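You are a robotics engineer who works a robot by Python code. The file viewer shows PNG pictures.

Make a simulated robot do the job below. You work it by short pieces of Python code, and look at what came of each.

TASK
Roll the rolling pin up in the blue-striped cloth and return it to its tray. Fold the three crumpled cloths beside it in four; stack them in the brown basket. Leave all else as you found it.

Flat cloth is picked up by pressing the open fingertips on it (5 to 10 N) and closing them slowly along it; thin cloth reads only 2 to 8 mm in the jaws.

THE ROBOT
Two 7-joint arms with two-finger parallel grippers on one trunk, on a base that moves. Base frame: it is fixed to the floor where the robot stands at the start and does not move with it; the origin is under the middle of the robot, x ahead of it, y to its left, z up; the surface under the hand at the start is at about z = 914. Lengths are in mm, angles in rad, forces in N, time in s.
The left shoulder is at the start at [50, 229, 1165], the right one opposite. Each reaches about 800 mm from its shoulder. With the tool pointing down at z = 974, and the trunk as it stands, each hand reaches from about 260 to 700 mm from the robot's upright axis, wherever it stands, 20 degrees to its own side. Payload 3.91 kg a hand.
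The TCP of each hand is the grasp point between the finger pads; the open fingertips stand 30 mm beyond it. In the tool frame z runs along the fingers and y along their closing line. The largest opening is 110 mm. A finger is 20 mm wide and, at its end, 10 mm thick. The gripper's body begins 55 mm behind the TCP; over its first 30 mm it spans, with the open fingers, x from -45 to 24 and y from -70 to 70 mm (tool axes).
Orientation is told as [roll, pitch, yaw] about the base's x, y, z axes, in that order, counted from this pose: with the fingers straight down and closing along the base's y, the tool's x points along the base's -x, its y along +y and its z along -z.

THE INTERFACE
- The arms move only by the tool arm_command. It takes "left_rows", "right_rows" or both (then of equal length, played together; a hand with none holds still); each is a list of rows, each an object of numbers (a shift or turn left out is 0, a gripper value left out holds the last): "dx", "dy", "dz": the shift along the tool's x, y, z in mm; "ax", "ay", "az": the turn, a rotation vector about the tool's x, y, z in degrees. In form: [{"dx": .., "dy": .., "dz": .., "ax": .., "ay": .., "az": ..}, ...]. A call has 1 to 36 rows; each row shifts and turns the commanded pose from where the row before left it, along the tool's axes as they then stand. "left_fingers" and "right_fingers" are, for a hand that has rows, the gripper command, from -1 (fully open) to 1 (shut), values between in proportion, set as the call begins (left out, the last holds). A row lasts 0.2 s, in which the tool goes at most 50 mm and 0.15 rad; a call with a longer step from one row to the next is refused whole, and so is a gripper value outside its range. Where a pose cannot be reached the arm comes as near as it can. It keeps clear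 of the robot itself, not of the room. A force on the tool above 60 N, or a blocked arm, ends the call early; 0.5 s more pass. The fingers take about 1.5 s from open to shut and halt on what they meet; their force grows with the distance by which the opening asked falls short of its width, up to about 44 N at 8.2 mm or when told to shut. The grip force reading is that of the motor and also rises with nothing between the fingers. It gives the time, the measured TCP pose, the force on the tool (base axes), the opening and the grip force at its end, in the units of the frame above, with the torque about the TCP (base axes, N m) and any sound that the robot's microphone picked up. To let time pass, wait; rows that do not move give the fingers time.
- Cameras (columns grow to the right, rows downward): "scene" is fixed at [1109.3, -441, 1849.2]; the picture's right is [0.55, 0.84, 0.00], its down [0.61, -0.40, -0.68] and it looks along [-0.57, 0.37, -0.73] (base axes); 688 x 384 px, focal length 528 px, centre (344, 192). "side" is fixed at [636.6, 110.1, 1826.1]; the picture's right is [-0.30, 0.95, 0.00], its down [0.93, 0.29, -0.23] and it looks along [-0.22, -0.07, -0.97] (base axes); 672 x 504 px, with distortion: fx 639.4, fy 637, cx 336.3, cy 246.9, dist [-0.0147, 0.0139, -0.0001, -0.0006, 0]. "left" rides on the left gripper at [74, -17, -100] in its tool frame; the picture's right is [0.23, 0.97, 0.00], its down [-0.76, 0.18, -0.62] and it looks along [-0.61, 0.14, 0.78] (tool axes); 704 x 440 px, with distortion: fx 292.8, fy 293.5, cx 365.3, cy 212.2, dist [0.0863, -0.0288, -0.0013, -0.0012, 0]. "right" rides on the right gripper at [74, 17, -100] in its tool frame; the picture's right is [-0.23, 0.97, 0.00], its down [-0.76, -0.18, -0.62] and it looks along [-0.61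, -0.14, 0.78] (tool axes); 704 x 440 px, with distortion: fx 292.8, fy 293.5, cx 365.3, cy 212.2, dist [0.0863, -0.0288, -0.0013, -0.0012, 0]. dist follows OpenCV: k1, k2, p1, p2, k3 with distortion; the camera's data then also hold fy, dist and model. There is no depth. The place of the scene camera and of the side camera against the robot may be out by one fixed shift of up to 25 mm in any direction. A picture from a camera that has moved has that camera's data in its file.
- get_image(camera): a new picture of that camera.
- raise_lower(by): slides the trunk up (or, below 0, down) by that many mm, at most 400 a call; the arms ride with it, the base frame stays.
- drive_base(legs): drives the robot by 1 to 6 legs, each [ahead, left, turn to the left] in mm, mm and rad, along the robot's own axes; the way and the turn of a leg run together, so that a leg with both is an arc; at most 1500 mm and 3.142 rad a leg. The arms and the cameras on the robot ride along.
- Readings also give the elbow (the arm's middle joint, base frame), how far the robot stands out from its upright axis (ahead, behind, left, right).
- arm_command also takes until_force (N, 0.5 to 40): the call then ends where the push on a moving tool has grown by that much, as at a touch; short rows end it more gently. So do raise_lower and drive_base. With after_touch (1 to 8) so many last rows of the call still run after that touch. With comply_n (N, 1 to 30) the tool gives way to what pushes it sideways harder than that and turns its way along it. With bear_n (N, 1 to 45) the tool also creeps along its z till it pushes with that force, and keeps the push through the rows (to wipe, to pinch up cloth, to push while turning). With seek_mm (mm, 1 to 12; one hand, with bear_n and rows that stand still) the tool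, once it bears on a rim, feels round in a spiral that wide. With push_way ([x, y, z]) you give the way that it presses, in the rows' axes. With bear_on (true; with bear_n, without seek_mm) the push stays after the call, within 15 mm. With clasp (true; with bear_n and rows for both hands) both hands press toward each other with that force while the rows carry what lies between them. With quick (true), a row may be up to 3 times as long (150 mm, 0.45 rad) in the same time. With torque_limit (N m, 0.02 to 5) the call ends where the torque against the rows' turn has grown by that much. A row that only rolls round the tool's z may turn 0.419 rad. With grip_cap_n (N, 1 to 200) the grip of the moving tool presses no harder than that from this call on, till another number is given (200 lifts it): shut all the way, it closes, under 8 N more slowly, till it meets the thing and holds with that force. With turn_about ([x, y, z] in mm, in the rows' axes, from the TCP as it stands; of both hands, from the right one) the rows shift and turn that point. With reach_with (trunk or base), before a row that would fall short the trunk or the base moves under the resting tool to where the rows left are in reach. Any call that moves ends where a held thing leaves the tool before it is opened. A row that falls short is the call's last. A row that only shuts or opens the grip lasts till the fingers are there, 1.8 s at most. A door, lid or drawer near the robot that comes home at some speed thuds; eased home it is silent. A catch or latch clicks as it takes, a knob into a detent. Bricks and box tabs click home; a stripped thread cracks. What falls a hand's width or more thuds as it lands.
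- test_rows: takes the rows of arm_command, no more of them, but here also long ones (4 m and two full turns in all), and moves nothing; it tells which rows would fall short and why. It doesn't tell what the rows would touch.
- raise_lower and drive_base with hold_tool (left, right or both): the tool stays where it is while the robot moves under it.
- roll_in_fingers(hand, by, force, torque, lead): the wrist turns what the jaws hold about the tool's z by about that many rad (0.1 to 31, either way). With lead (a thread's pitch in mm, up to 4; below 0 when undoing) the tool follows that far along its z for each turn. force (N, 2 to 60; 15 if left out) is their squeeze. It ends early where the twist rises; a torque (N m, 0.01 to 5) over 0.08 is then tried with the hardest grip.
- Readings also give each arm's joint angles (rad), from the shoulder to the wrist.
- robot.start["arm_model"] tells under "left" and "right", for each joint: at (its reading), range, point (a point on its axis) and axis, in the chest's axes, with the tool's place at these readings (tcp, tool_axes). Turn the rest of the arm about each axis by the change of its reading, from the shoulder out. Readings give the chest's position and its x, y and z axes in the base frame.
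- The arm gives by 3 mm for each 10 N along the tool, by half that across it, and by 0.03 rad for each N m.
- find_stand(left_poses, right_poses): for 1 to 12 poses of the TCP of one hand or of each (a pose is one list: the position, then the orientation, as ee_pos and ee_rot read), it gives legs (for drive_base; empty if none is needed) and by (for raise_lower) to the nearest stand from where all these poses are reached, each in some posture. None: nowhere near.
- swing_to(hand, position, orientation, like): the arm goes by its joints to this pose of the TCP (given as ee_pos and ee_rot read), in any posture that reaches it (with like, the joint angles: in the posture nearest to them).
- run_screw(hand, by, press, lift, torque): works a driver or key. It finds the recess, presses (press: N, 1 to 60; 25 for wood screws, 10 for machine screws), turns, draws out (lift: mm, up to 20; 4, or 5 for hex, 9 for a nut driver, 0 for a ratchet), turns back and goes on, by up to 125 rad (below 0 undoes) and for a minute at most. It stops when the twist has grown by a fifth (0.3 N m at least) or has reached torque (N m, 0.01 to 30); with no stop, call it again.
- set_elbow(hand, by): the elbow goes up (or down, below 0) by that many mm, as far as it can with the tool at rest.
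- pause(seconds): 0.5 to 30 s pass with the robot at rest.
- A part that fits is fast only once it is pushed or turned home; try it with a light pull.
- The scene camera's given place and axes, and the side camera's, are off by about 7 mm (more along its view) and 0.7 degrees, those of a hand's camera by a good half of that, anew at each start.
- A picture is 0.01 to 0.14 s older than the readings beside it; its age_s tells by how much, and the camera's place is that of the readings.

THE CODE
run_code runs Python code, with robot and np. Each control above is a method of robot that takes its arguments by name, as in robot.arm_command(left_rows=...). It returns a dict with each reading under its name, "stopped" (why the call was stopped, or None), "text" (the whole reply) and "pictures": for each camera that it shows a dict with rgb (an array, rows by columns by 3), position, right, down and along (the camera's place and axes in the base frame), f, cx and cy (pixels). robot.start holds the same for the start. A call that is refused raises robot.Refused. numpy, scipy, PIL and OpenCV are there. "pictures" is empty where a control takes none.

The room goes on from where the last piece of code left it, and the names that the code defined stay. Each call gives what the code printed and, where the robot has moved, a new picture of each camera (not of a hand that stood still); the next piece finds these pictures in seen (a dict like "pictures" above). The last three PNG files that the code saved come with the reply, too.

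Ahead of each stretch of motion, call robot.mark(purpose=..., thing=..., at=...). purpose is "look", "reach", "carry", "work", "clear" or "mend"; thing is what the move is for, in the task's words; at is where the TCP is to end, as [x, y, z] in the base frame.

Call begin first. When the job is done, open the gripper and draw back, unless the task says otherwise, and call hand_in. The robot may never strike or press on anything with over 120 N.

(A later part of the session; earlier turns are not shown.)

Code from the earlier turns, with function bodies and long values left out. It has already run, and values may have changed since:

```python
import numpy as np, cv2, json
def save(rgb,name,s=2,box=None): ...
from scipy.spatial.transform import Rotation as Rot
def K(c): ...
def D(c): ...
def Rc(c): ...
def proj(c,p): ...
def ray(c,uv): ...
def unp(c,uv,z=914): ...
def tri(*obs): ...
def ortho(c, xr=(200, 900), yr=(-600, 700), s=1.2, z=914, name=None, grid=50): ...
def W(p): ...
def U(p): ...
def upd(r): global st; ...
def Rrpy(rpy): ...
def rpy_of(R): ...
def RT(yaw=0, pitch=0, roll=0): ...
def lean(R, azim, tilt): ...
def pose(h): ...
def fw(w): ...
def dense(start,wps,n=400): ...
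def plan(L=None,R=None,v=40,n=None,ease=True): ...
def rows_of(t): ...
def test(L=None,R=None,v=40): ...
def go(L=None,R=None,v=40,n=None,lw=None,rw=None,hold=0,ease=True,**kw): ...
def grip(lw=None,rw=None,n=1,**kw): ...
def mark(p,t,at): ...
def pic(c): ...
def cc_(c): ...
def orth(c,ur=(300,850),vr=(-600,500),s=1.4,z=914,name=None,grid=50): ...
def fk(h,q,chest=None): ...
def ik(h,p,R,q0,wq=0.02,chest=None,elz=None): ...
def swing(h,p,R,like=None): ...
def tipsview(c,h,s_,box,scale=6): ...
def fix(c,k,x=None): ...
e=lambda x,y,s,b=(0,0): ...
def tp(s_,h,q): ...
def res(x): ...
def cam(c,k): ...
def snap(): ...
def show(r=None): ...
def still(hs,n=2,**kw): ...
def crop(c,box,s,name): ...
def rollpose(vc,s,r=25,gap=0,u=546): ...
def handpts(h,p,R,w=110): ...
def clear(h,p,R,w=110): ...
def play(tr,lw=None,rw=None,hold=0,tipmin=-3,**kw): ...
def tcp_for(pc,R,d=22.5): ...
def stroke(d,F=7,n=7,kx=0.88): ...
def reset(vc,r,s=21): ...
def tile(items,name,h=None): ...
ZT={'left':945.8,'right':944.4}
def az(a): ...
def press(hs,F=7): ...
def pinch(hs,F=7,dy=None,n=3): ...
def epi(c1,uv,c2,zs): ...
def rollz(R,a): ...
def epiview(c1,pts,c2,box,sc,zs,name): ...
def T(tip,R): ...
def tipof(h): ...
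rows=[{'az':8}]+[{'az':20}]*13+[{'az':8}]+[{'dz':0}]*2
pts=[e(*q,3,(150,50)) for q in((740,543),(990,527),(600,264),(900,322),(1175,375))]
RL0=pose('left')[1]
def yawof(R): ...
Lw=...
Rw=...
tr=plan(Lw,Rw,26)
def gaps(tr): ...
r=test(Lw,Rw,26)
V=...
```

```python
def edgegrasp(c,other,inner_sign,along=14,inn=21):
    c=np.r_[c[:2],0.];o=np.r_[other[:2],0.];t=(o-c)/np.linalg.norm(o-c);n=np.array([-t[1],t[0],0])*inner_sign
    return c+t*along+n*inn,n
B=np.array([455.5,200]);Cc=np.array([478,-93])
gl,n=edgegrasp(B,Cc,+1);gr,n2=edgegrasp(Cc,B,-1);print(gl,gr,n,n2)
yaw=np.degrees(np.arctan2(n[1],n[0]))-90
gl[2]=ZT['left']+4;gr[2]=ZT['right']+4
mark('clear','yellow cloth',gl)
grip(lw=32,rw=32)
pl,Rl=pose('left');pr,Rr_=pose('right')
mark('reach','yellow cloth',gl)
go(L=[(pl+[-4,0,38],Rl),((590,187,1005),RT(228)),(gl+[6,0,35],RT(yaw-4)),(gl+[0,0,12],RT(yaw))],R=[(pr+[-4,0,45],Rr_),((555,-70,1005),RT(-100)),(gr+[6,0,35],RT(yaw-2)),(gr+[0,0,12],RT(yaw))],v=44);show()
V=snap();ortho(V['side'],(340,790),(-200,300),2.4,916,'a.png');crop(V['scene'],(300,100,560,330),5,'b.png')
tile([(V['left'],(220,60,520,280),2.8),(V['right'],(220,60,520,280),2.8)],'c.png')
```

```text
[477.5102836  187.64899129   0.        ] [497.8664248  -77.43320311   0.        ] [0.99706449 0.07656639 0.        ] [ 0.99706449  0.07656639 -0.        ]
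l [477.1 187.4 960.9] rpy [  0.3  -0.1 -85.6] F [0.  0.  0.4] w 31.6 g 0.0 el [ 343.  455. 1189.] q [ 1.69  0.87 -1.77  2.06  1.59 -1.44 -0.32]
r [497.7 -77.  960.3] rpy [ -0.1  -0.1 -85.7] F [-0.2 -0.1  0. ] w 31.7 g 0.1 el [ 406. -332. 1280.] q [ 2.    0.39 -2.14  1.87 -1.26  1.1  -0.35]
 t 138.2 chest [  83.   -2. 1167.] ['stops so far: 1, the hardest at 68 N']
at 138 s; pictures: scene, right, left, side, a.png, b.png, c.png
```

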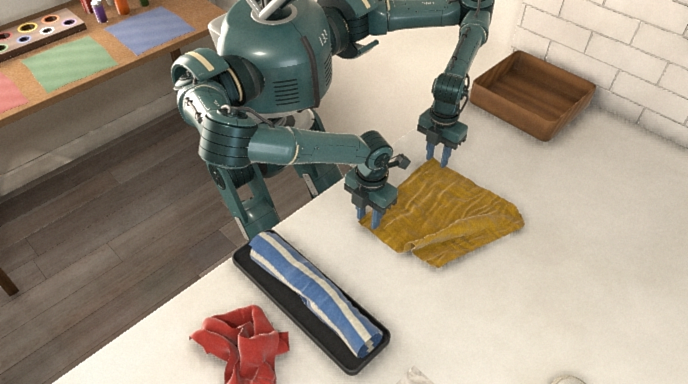

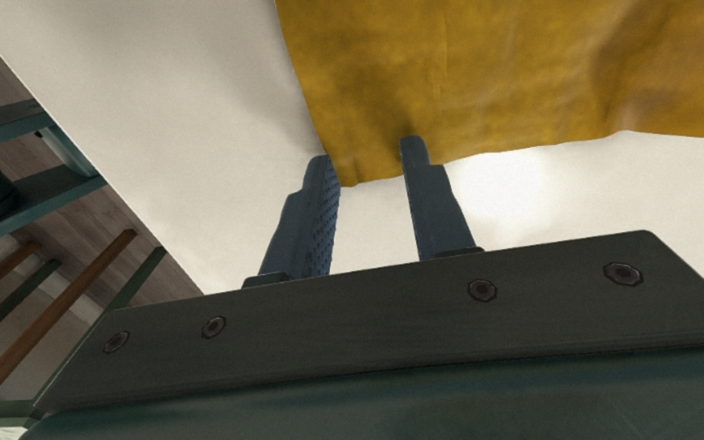

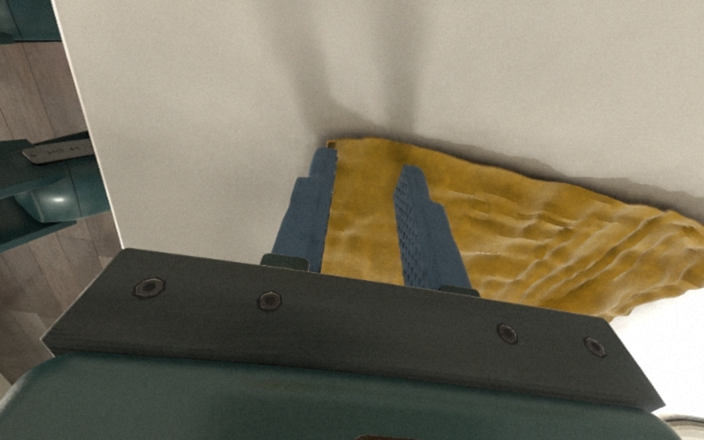

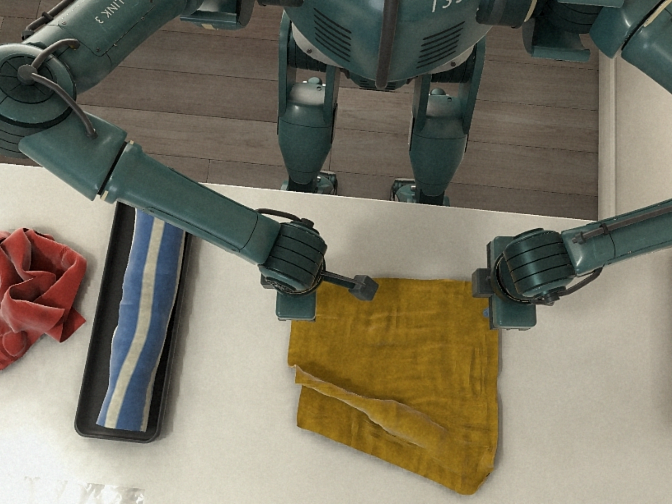

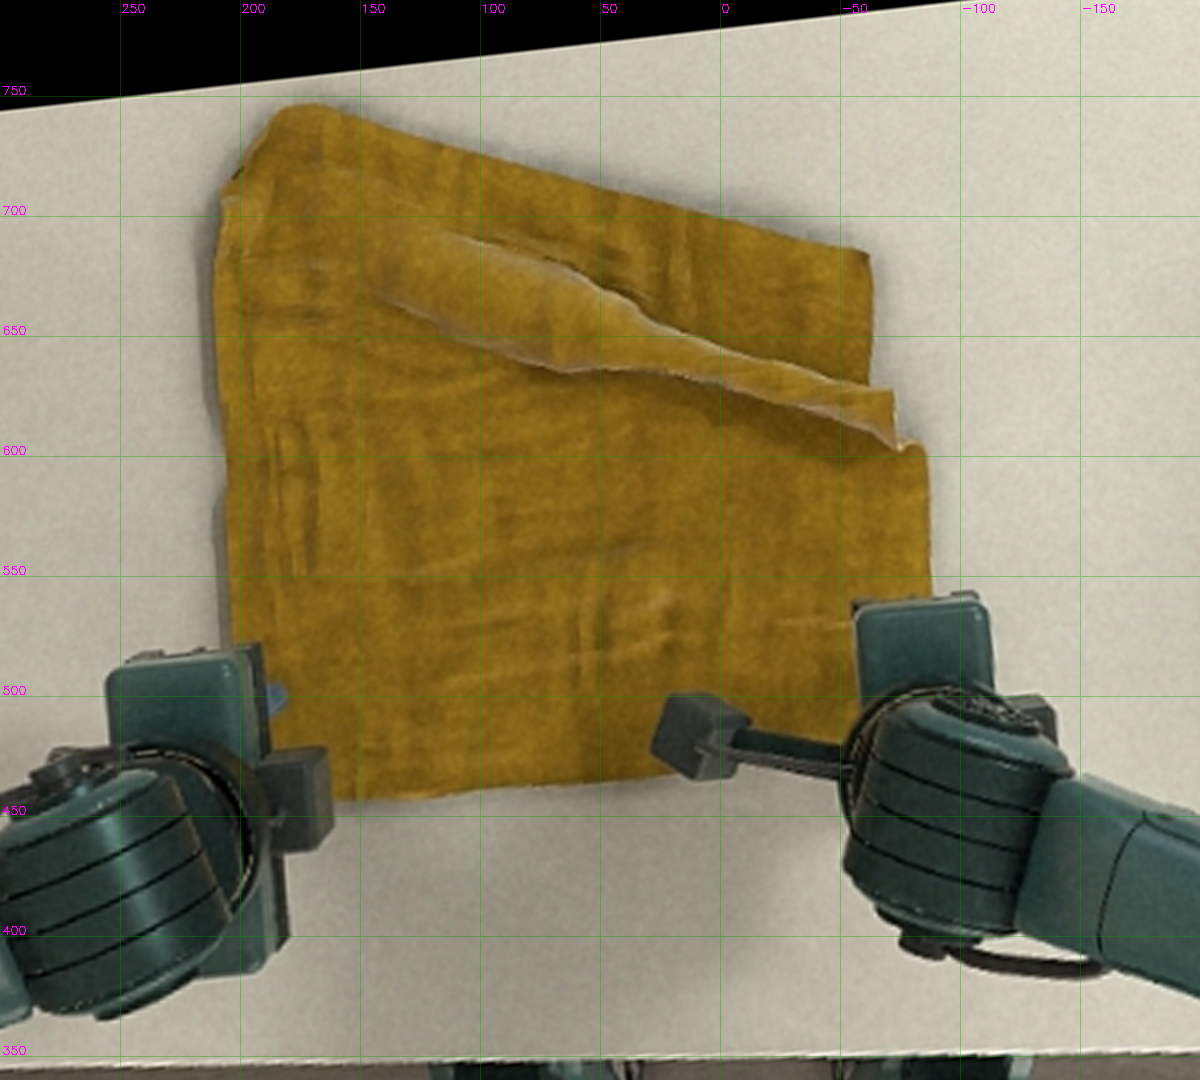

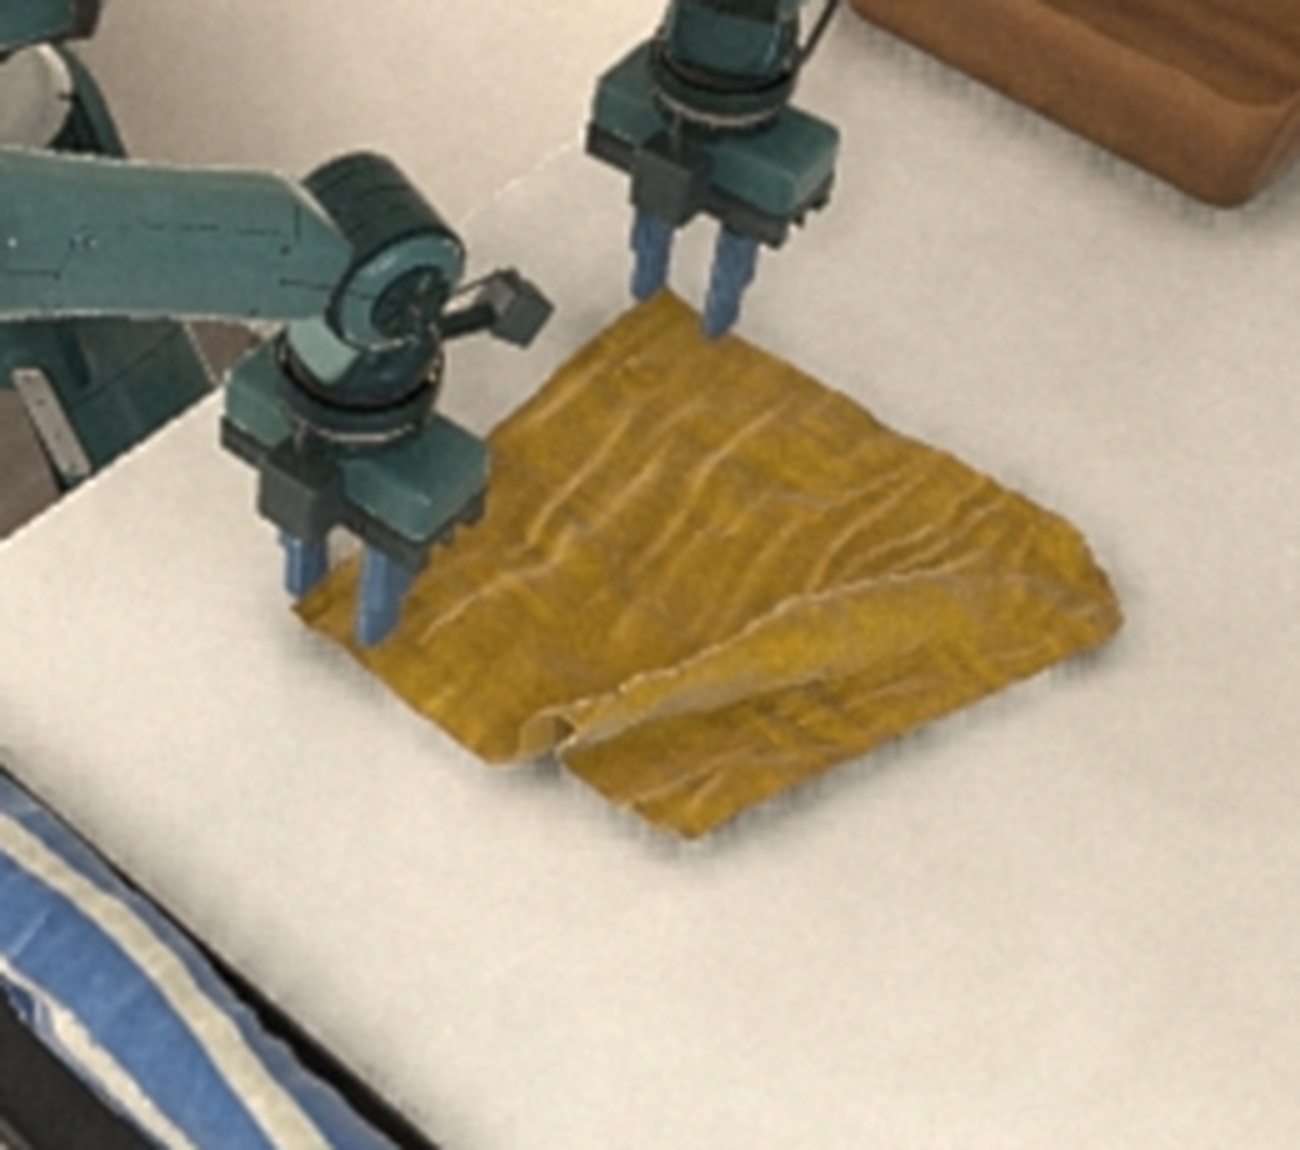

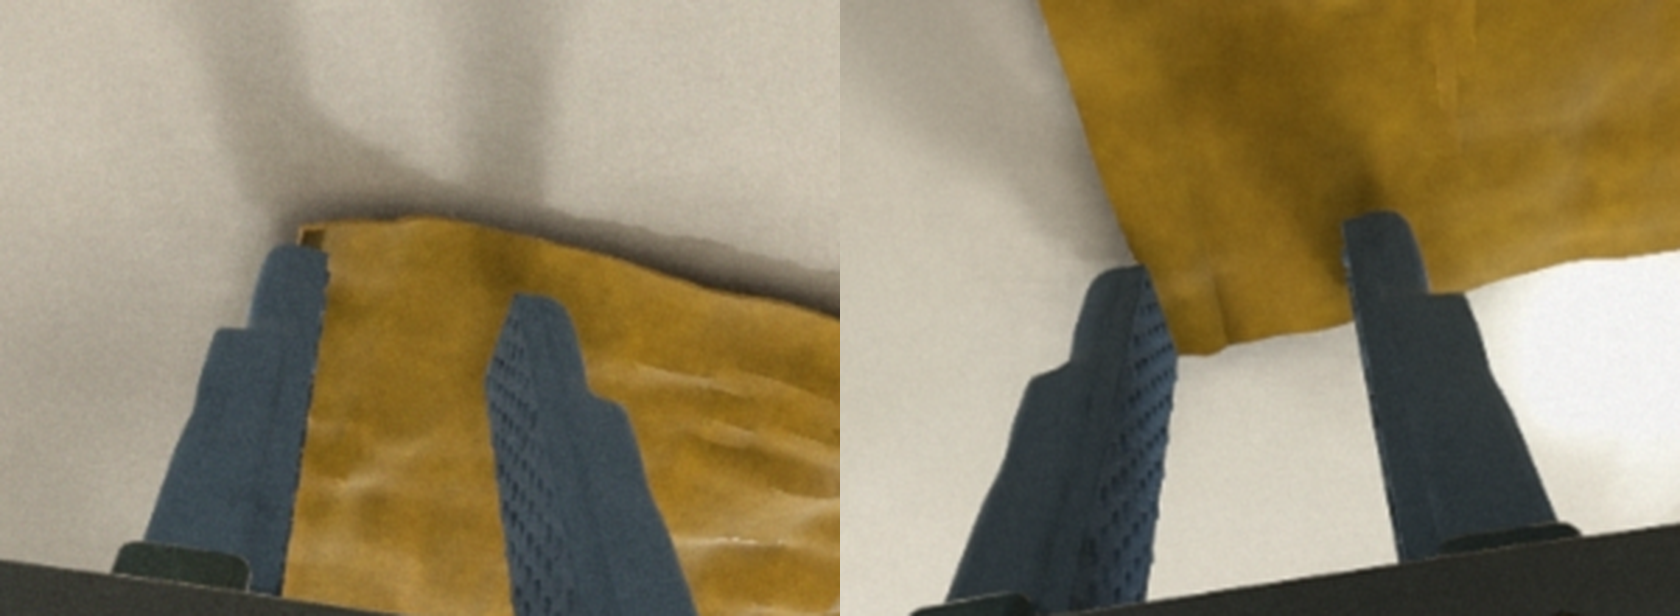

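```python
mark('work','yellow cloth',(400,186,1245))
go(L=[(gl-[0,0,2],RT(yaw))],R=[(gr-[0,0,2],RT(yaw))],n=3)
pinch(('left','right'))
Lw=[T((465,187,975),lean(RT(-87),0,3)),T((425,187,1110),lean(RT(-90),0,14)),T((402,187,1215),lean(RT(-90),0,22))]
Rw=[T((478,-79,975),lean(RT(-87),0,3)),T((428,-80,1110),lean(RT(-90),0,14)),T((402,-80,1215),lean(RT(-90),0,22))]
go(Lw,Rw,v=36,hold=2);show()
V=snap();crop(V['scene'],(280,0,540,260),4.5,'a.png');crop(V['side'],(150,50,650,400),3,'b.png')
```

```text
l [477.3 187.6 945.1] rpy [ -0.    0.3 -85.7] F [0.5 0.2 4.7] w 31.6 g 0.1 el [ 345.  452. 1182.] q [ 1.66  0.86 -1.78  2.05  1.55 -1.42 -0.32]
r [498.  -77.6 944.9] rpy [  0.4  -0.1 -85.8] F [-1.2 -1.8  9. ] w 31.6 g 0.1 el [ 409. -329. 1272.] q [ 1.98  0.39 -2.16  1.87 -1.31  1.08 -0.33]
 t 140.1 chest [  82.   -2. 1167.] ['stops so far: 1, the hardest at 68 N']
l [476.8 187.5 944.9] rpy [  0.1   0.1 -85.9] F [-1.5 -0.6  6.6] w 2.5 g 23.3 el [ 344.  453. 1181.] q [ 1.66  0.87 -1.78  2.05  1.55 -1.42 -0.33]
r [497.9 -77.2 944.9] rpy [  0.4  -0.2 -85.8] F [-0.  -0.7  6.5] w 2.5 g 23.0 el [ 409. -329. 1272.] q [ 1.98  0.39 -2.15  1.87 -1.31  1.08 -0.33]
 t 142.7 chest [  82.   -2. 1167.] ['stops so far: 1, the hardest at 68 N']
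l [ 391.6  186.9 1240.3] rpy [ 21.6  -0.2 -90. ] F [-0.  -0.6  0.4] w 2.5 g 22.8 el [ 282.  463. 1303.] q [ 2.28  0.92 -1.33  2.18  2.04 -1.85 -0.22]
r [ 391.5  -81.7 1239.8] rpy [ 21.8   0.2 -89.6] F [-0.   0.5 -0.3] w 2.3 g 22.7 el [ 264. -378. 1407.] q [ 2.67  0.56 -1.75  2.07 -0.94  1.48 -0.14]
 t 145.6 chest [  83.   -2. 1166.] ['stops so far: 1, the hardest at 68 N']
at 147 s; pictures: scene, right, left, side, a.png, b.png
```

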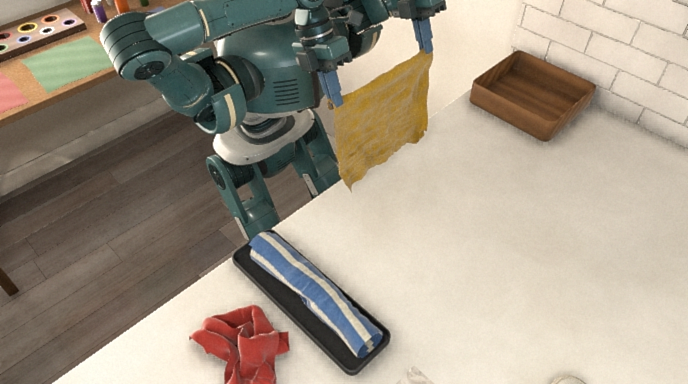

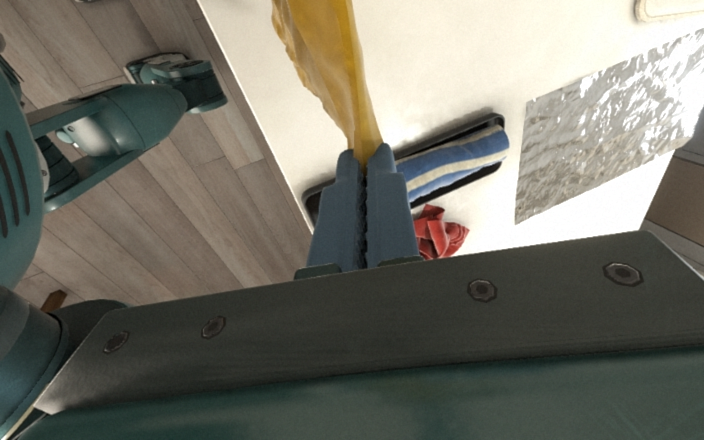

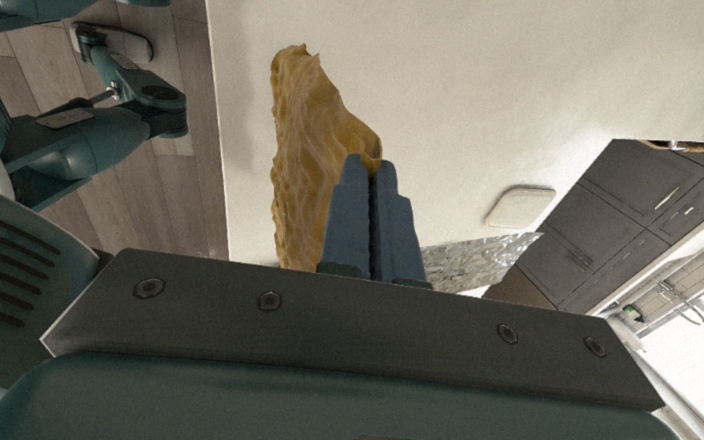

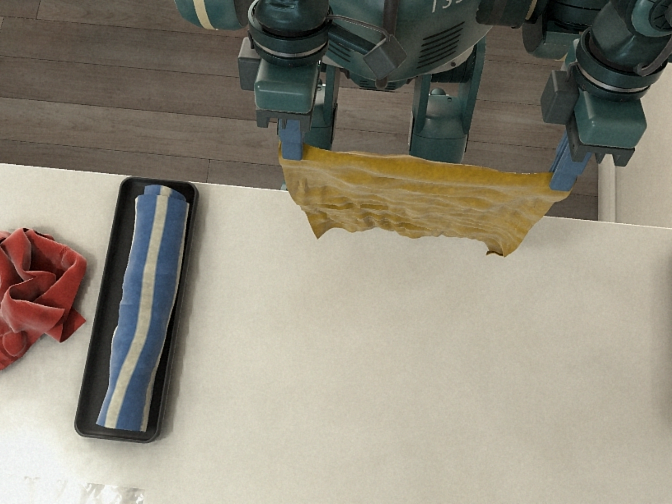

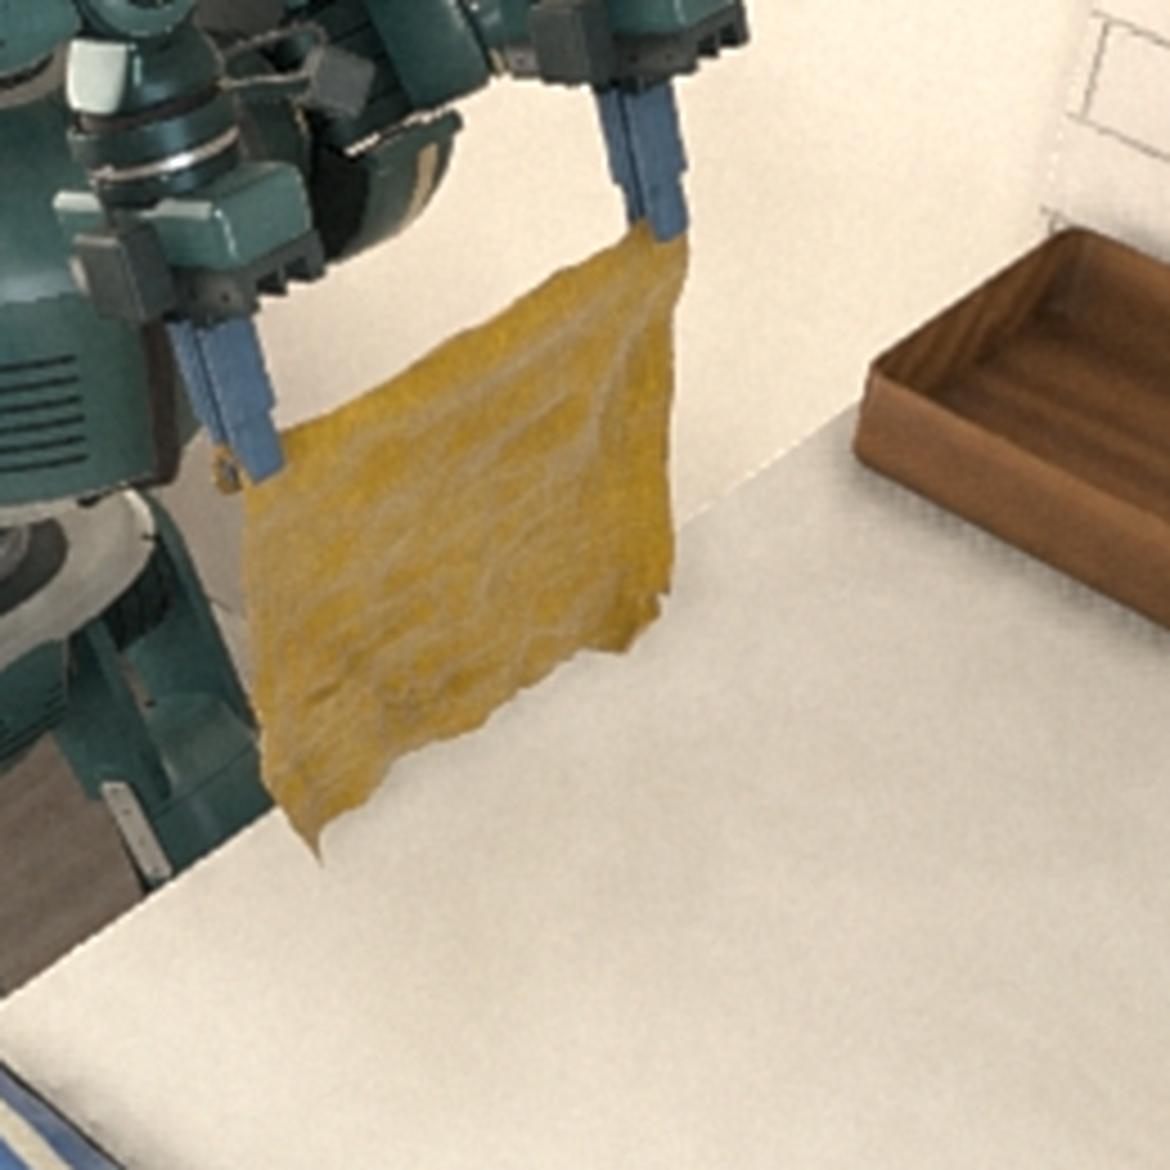

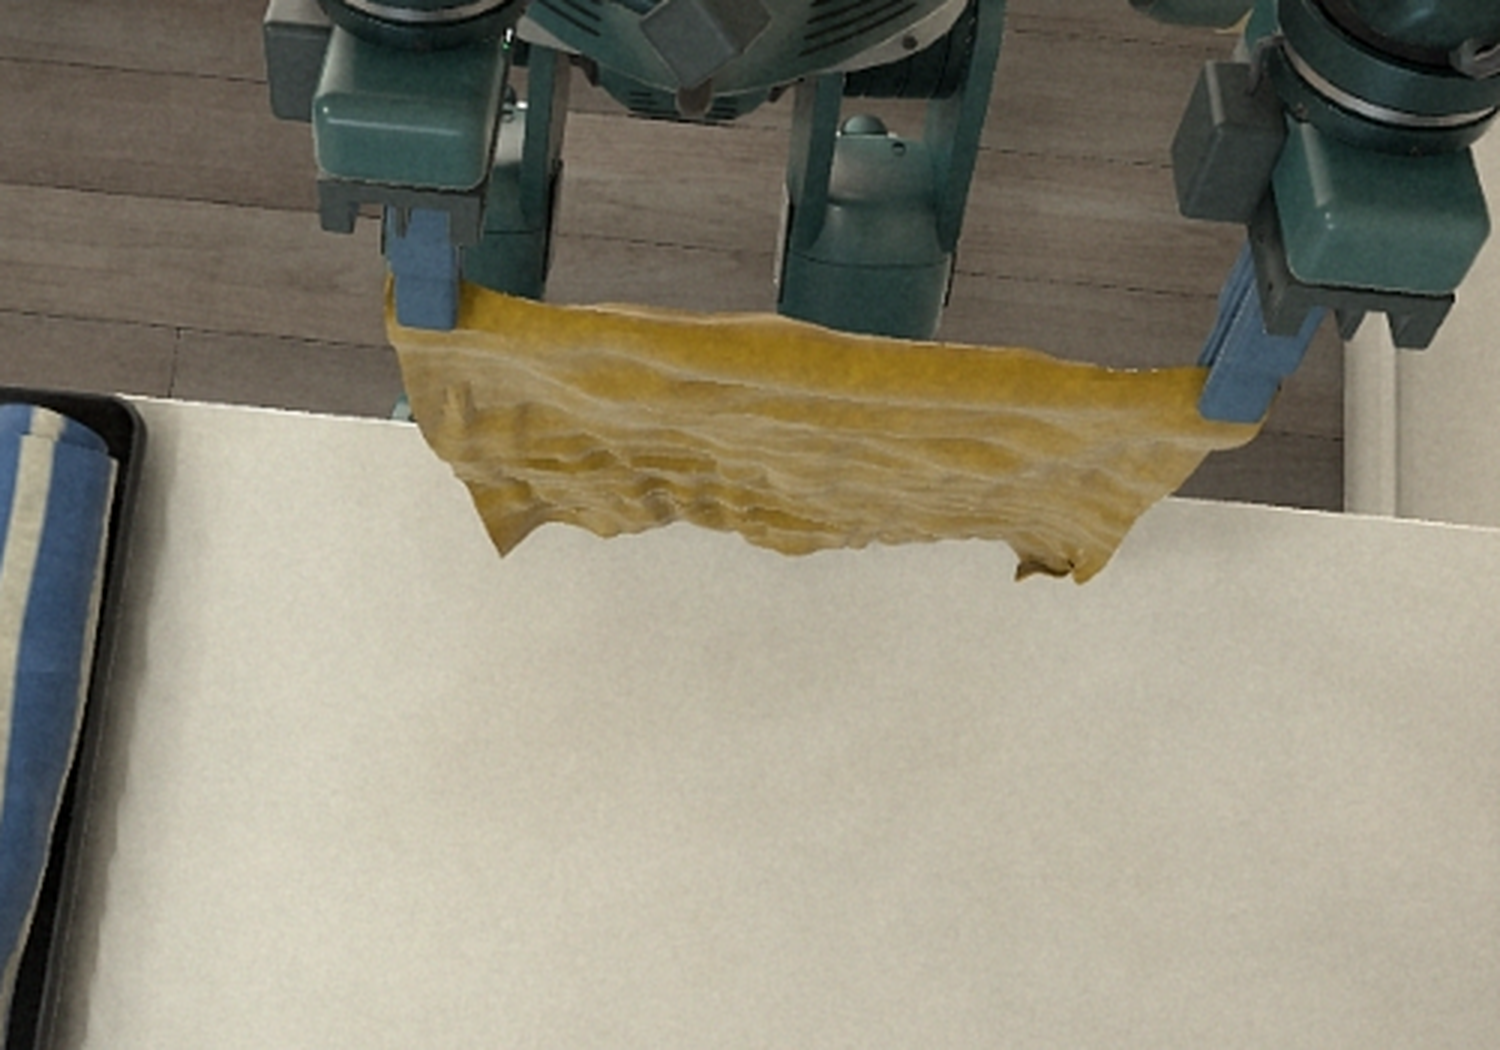

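```python
def both(pts,vl,vr,yl=-90,yr=-90):
    return [T((u,vl,z),lean(RT(yl),0,t)) for u,z,t in pts],[T((u,vr,z),lean(RT(yr),0,t)) for u,z,t in pts]
Lw,Rw=both([(406,1180,20),(448,1160,19),(508,1125,17),(585,1060,14),(660,1000,12)],187,-80)
mark('work','yellow cloth',Lw[-1][0])
go(Lw,Rw,v=24);show()
V=snap();ortho(V['side'],(340,790),(-200,300),2.4,916,'a.png');crop(V['scene'],(300,100,560,330),5,'b.png')
```

```text
l [ 655.3  189.  1029.3] rpy [ 12.3   0.3 -89.8] F [-0.1 -0.2  0.2] w 2.5 g 23.0 el [ 393.  390. 1205.] q [ 1.72  0.61 -1.65  1.42  1.53 -1.45 -0.76]
r [ 653.5  -81.  1029.3] rpy [ 12.1   0.1 -90. ] F [-0.1 -0.1 -0.1] w 2.3 g 22.9 el [ 417. -300. 1276.] q [ 1.97  0.29 -2.05  1.33 -1.28  1.21 -0.62]
 t 152.0 chest [  83.   -2. 1167.] ['stops so far: 1, the hardest at 68 N']
at 152 s; pictures: scene, right, left, side, a.png, b.png
```

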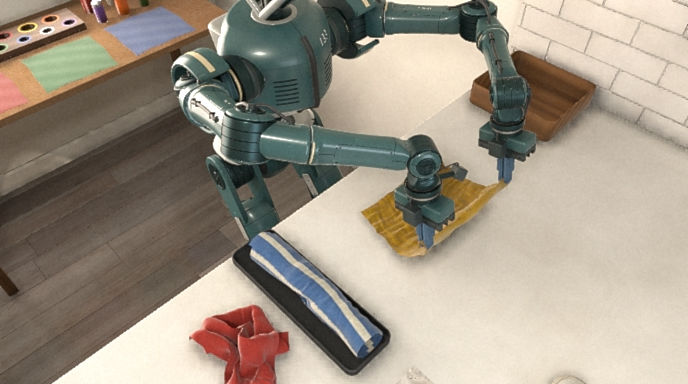

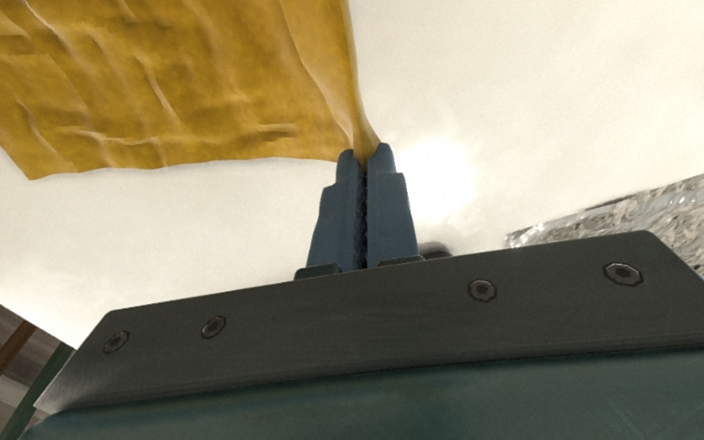

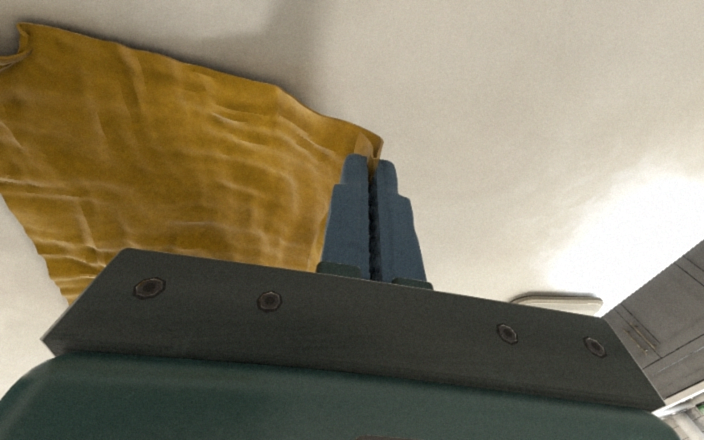

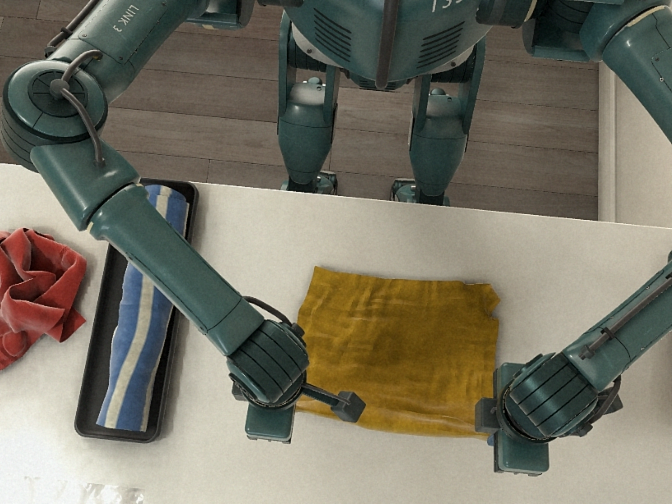

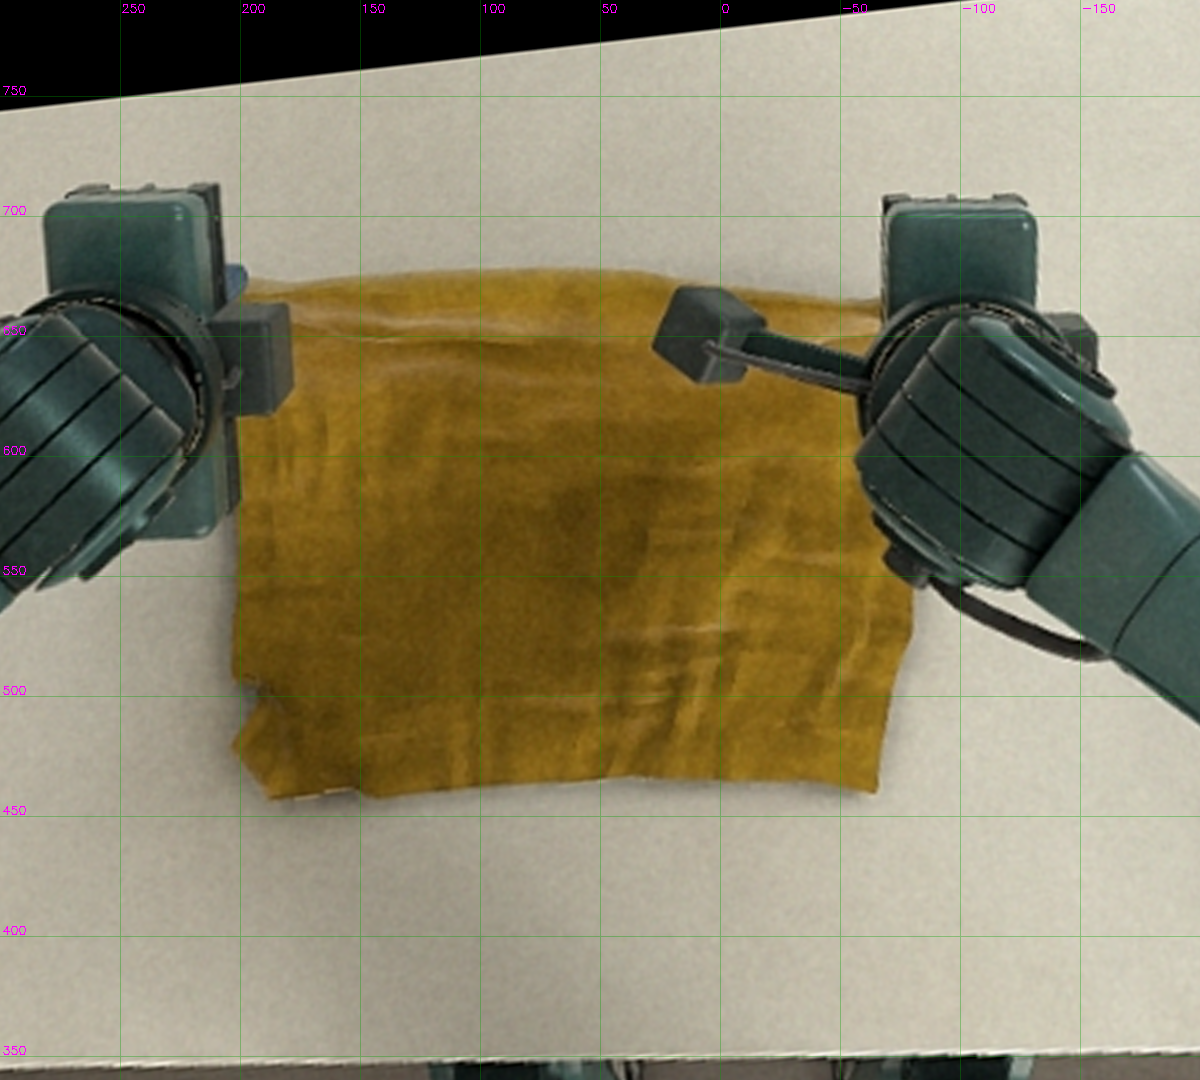

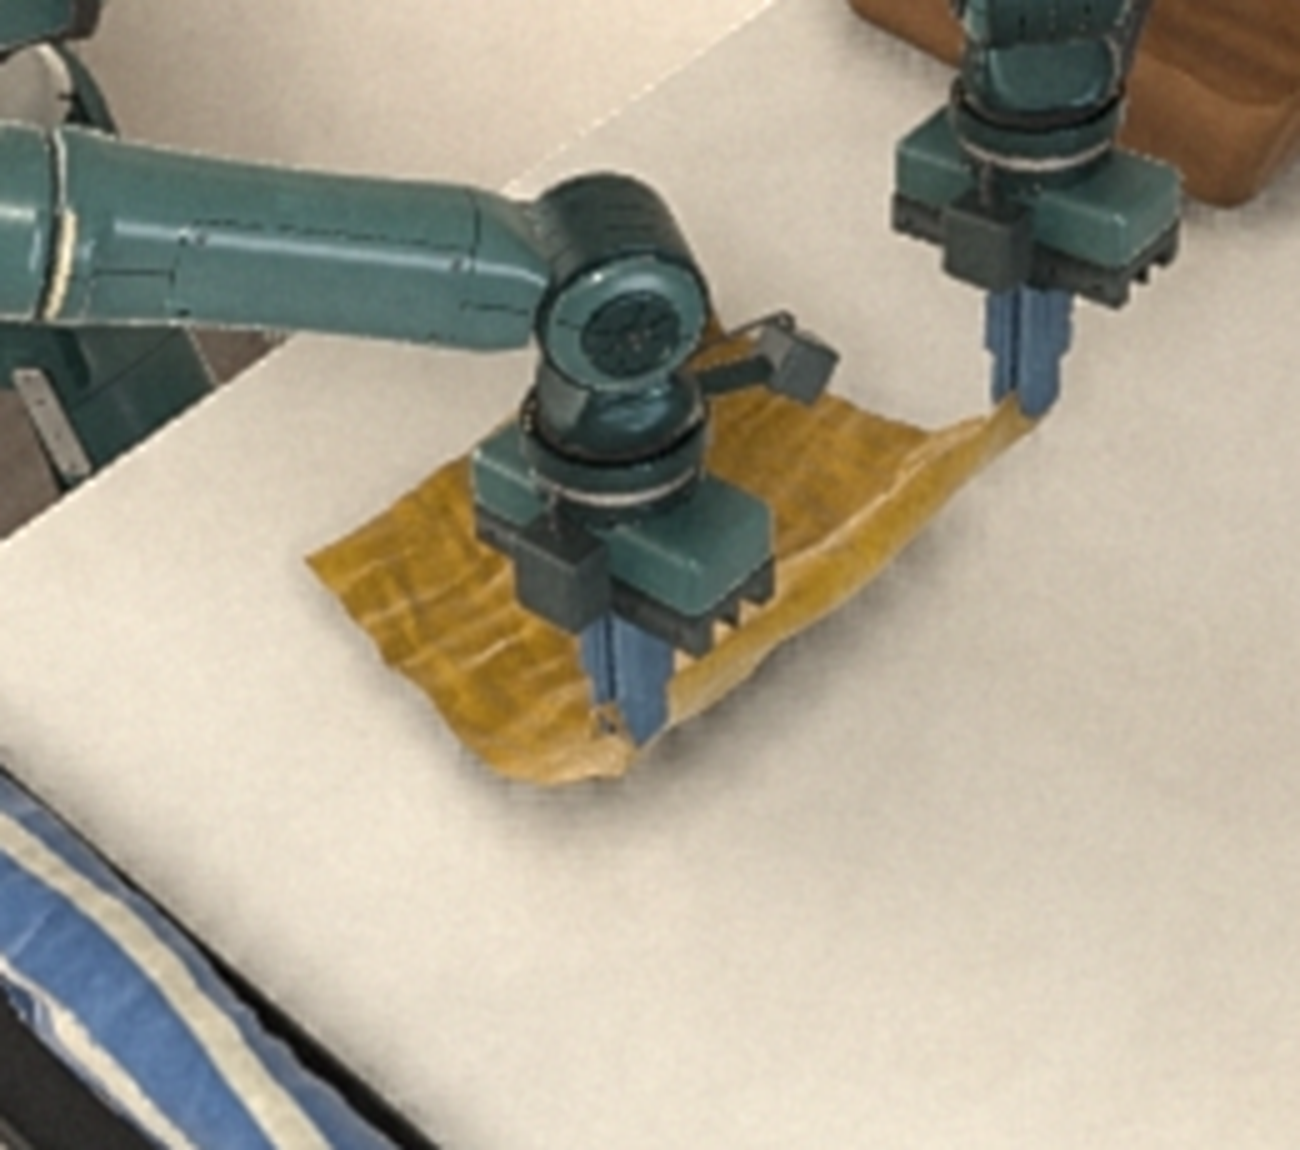

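```python
pts=[(605,1012,9),(545,985,5),(503,943,1),(490,919.5,0)]
Lw=[T((u,189+d,z),lean(RT(-90),0,t)) for (u,z,t),d in zip(pts,(2,4,6,6))]
Rw=[T((u+1,-79+d,z),lean(RT(-90),0,t)) for (u,z,t),d in zip(pts,(2,4,6,6))]
mark('work','yellow cloth',Lw[-1][0])
go(Lw,Rw,v=22);show()
V=snap();ortho(V['side'],(340,700),(-200,300),2.6,918,'a.png');crop(V['scene'],(300,100,560,330),5,'b.png')
tile([(V['left'],(220,60,560,280),2.6),(V['right'],(220,60,560,280),2.6)],'c.png')
```

```text
l [489.7 194.8 950. ] rpy [  0.2  -0.1 -89.8] F [0.  0.  0.3] w 2.5 g 22.4 el [ 343.  455. 1176.] q [ 1.63  0.88 -1.73  2.01  1.56 -1.45 -0.44]
r [491.7 -72.6 949.8] rpy [ -0.2  -0.2 -90. ] F [ 0.3 -0.1  0.3] w 2.3 g 22.6 el [ 410. -328. 1274.] q [ 1.98  0.38 -2.14  1.88 -1.29  1.1  -0.24]
 t 154.9 chest [  83.   -2. 1166.] ['stops so far: 1, the hardest at 68 N']
at 155 s; pictures: scene, right, left, side, a.png, b.png, c.png
```

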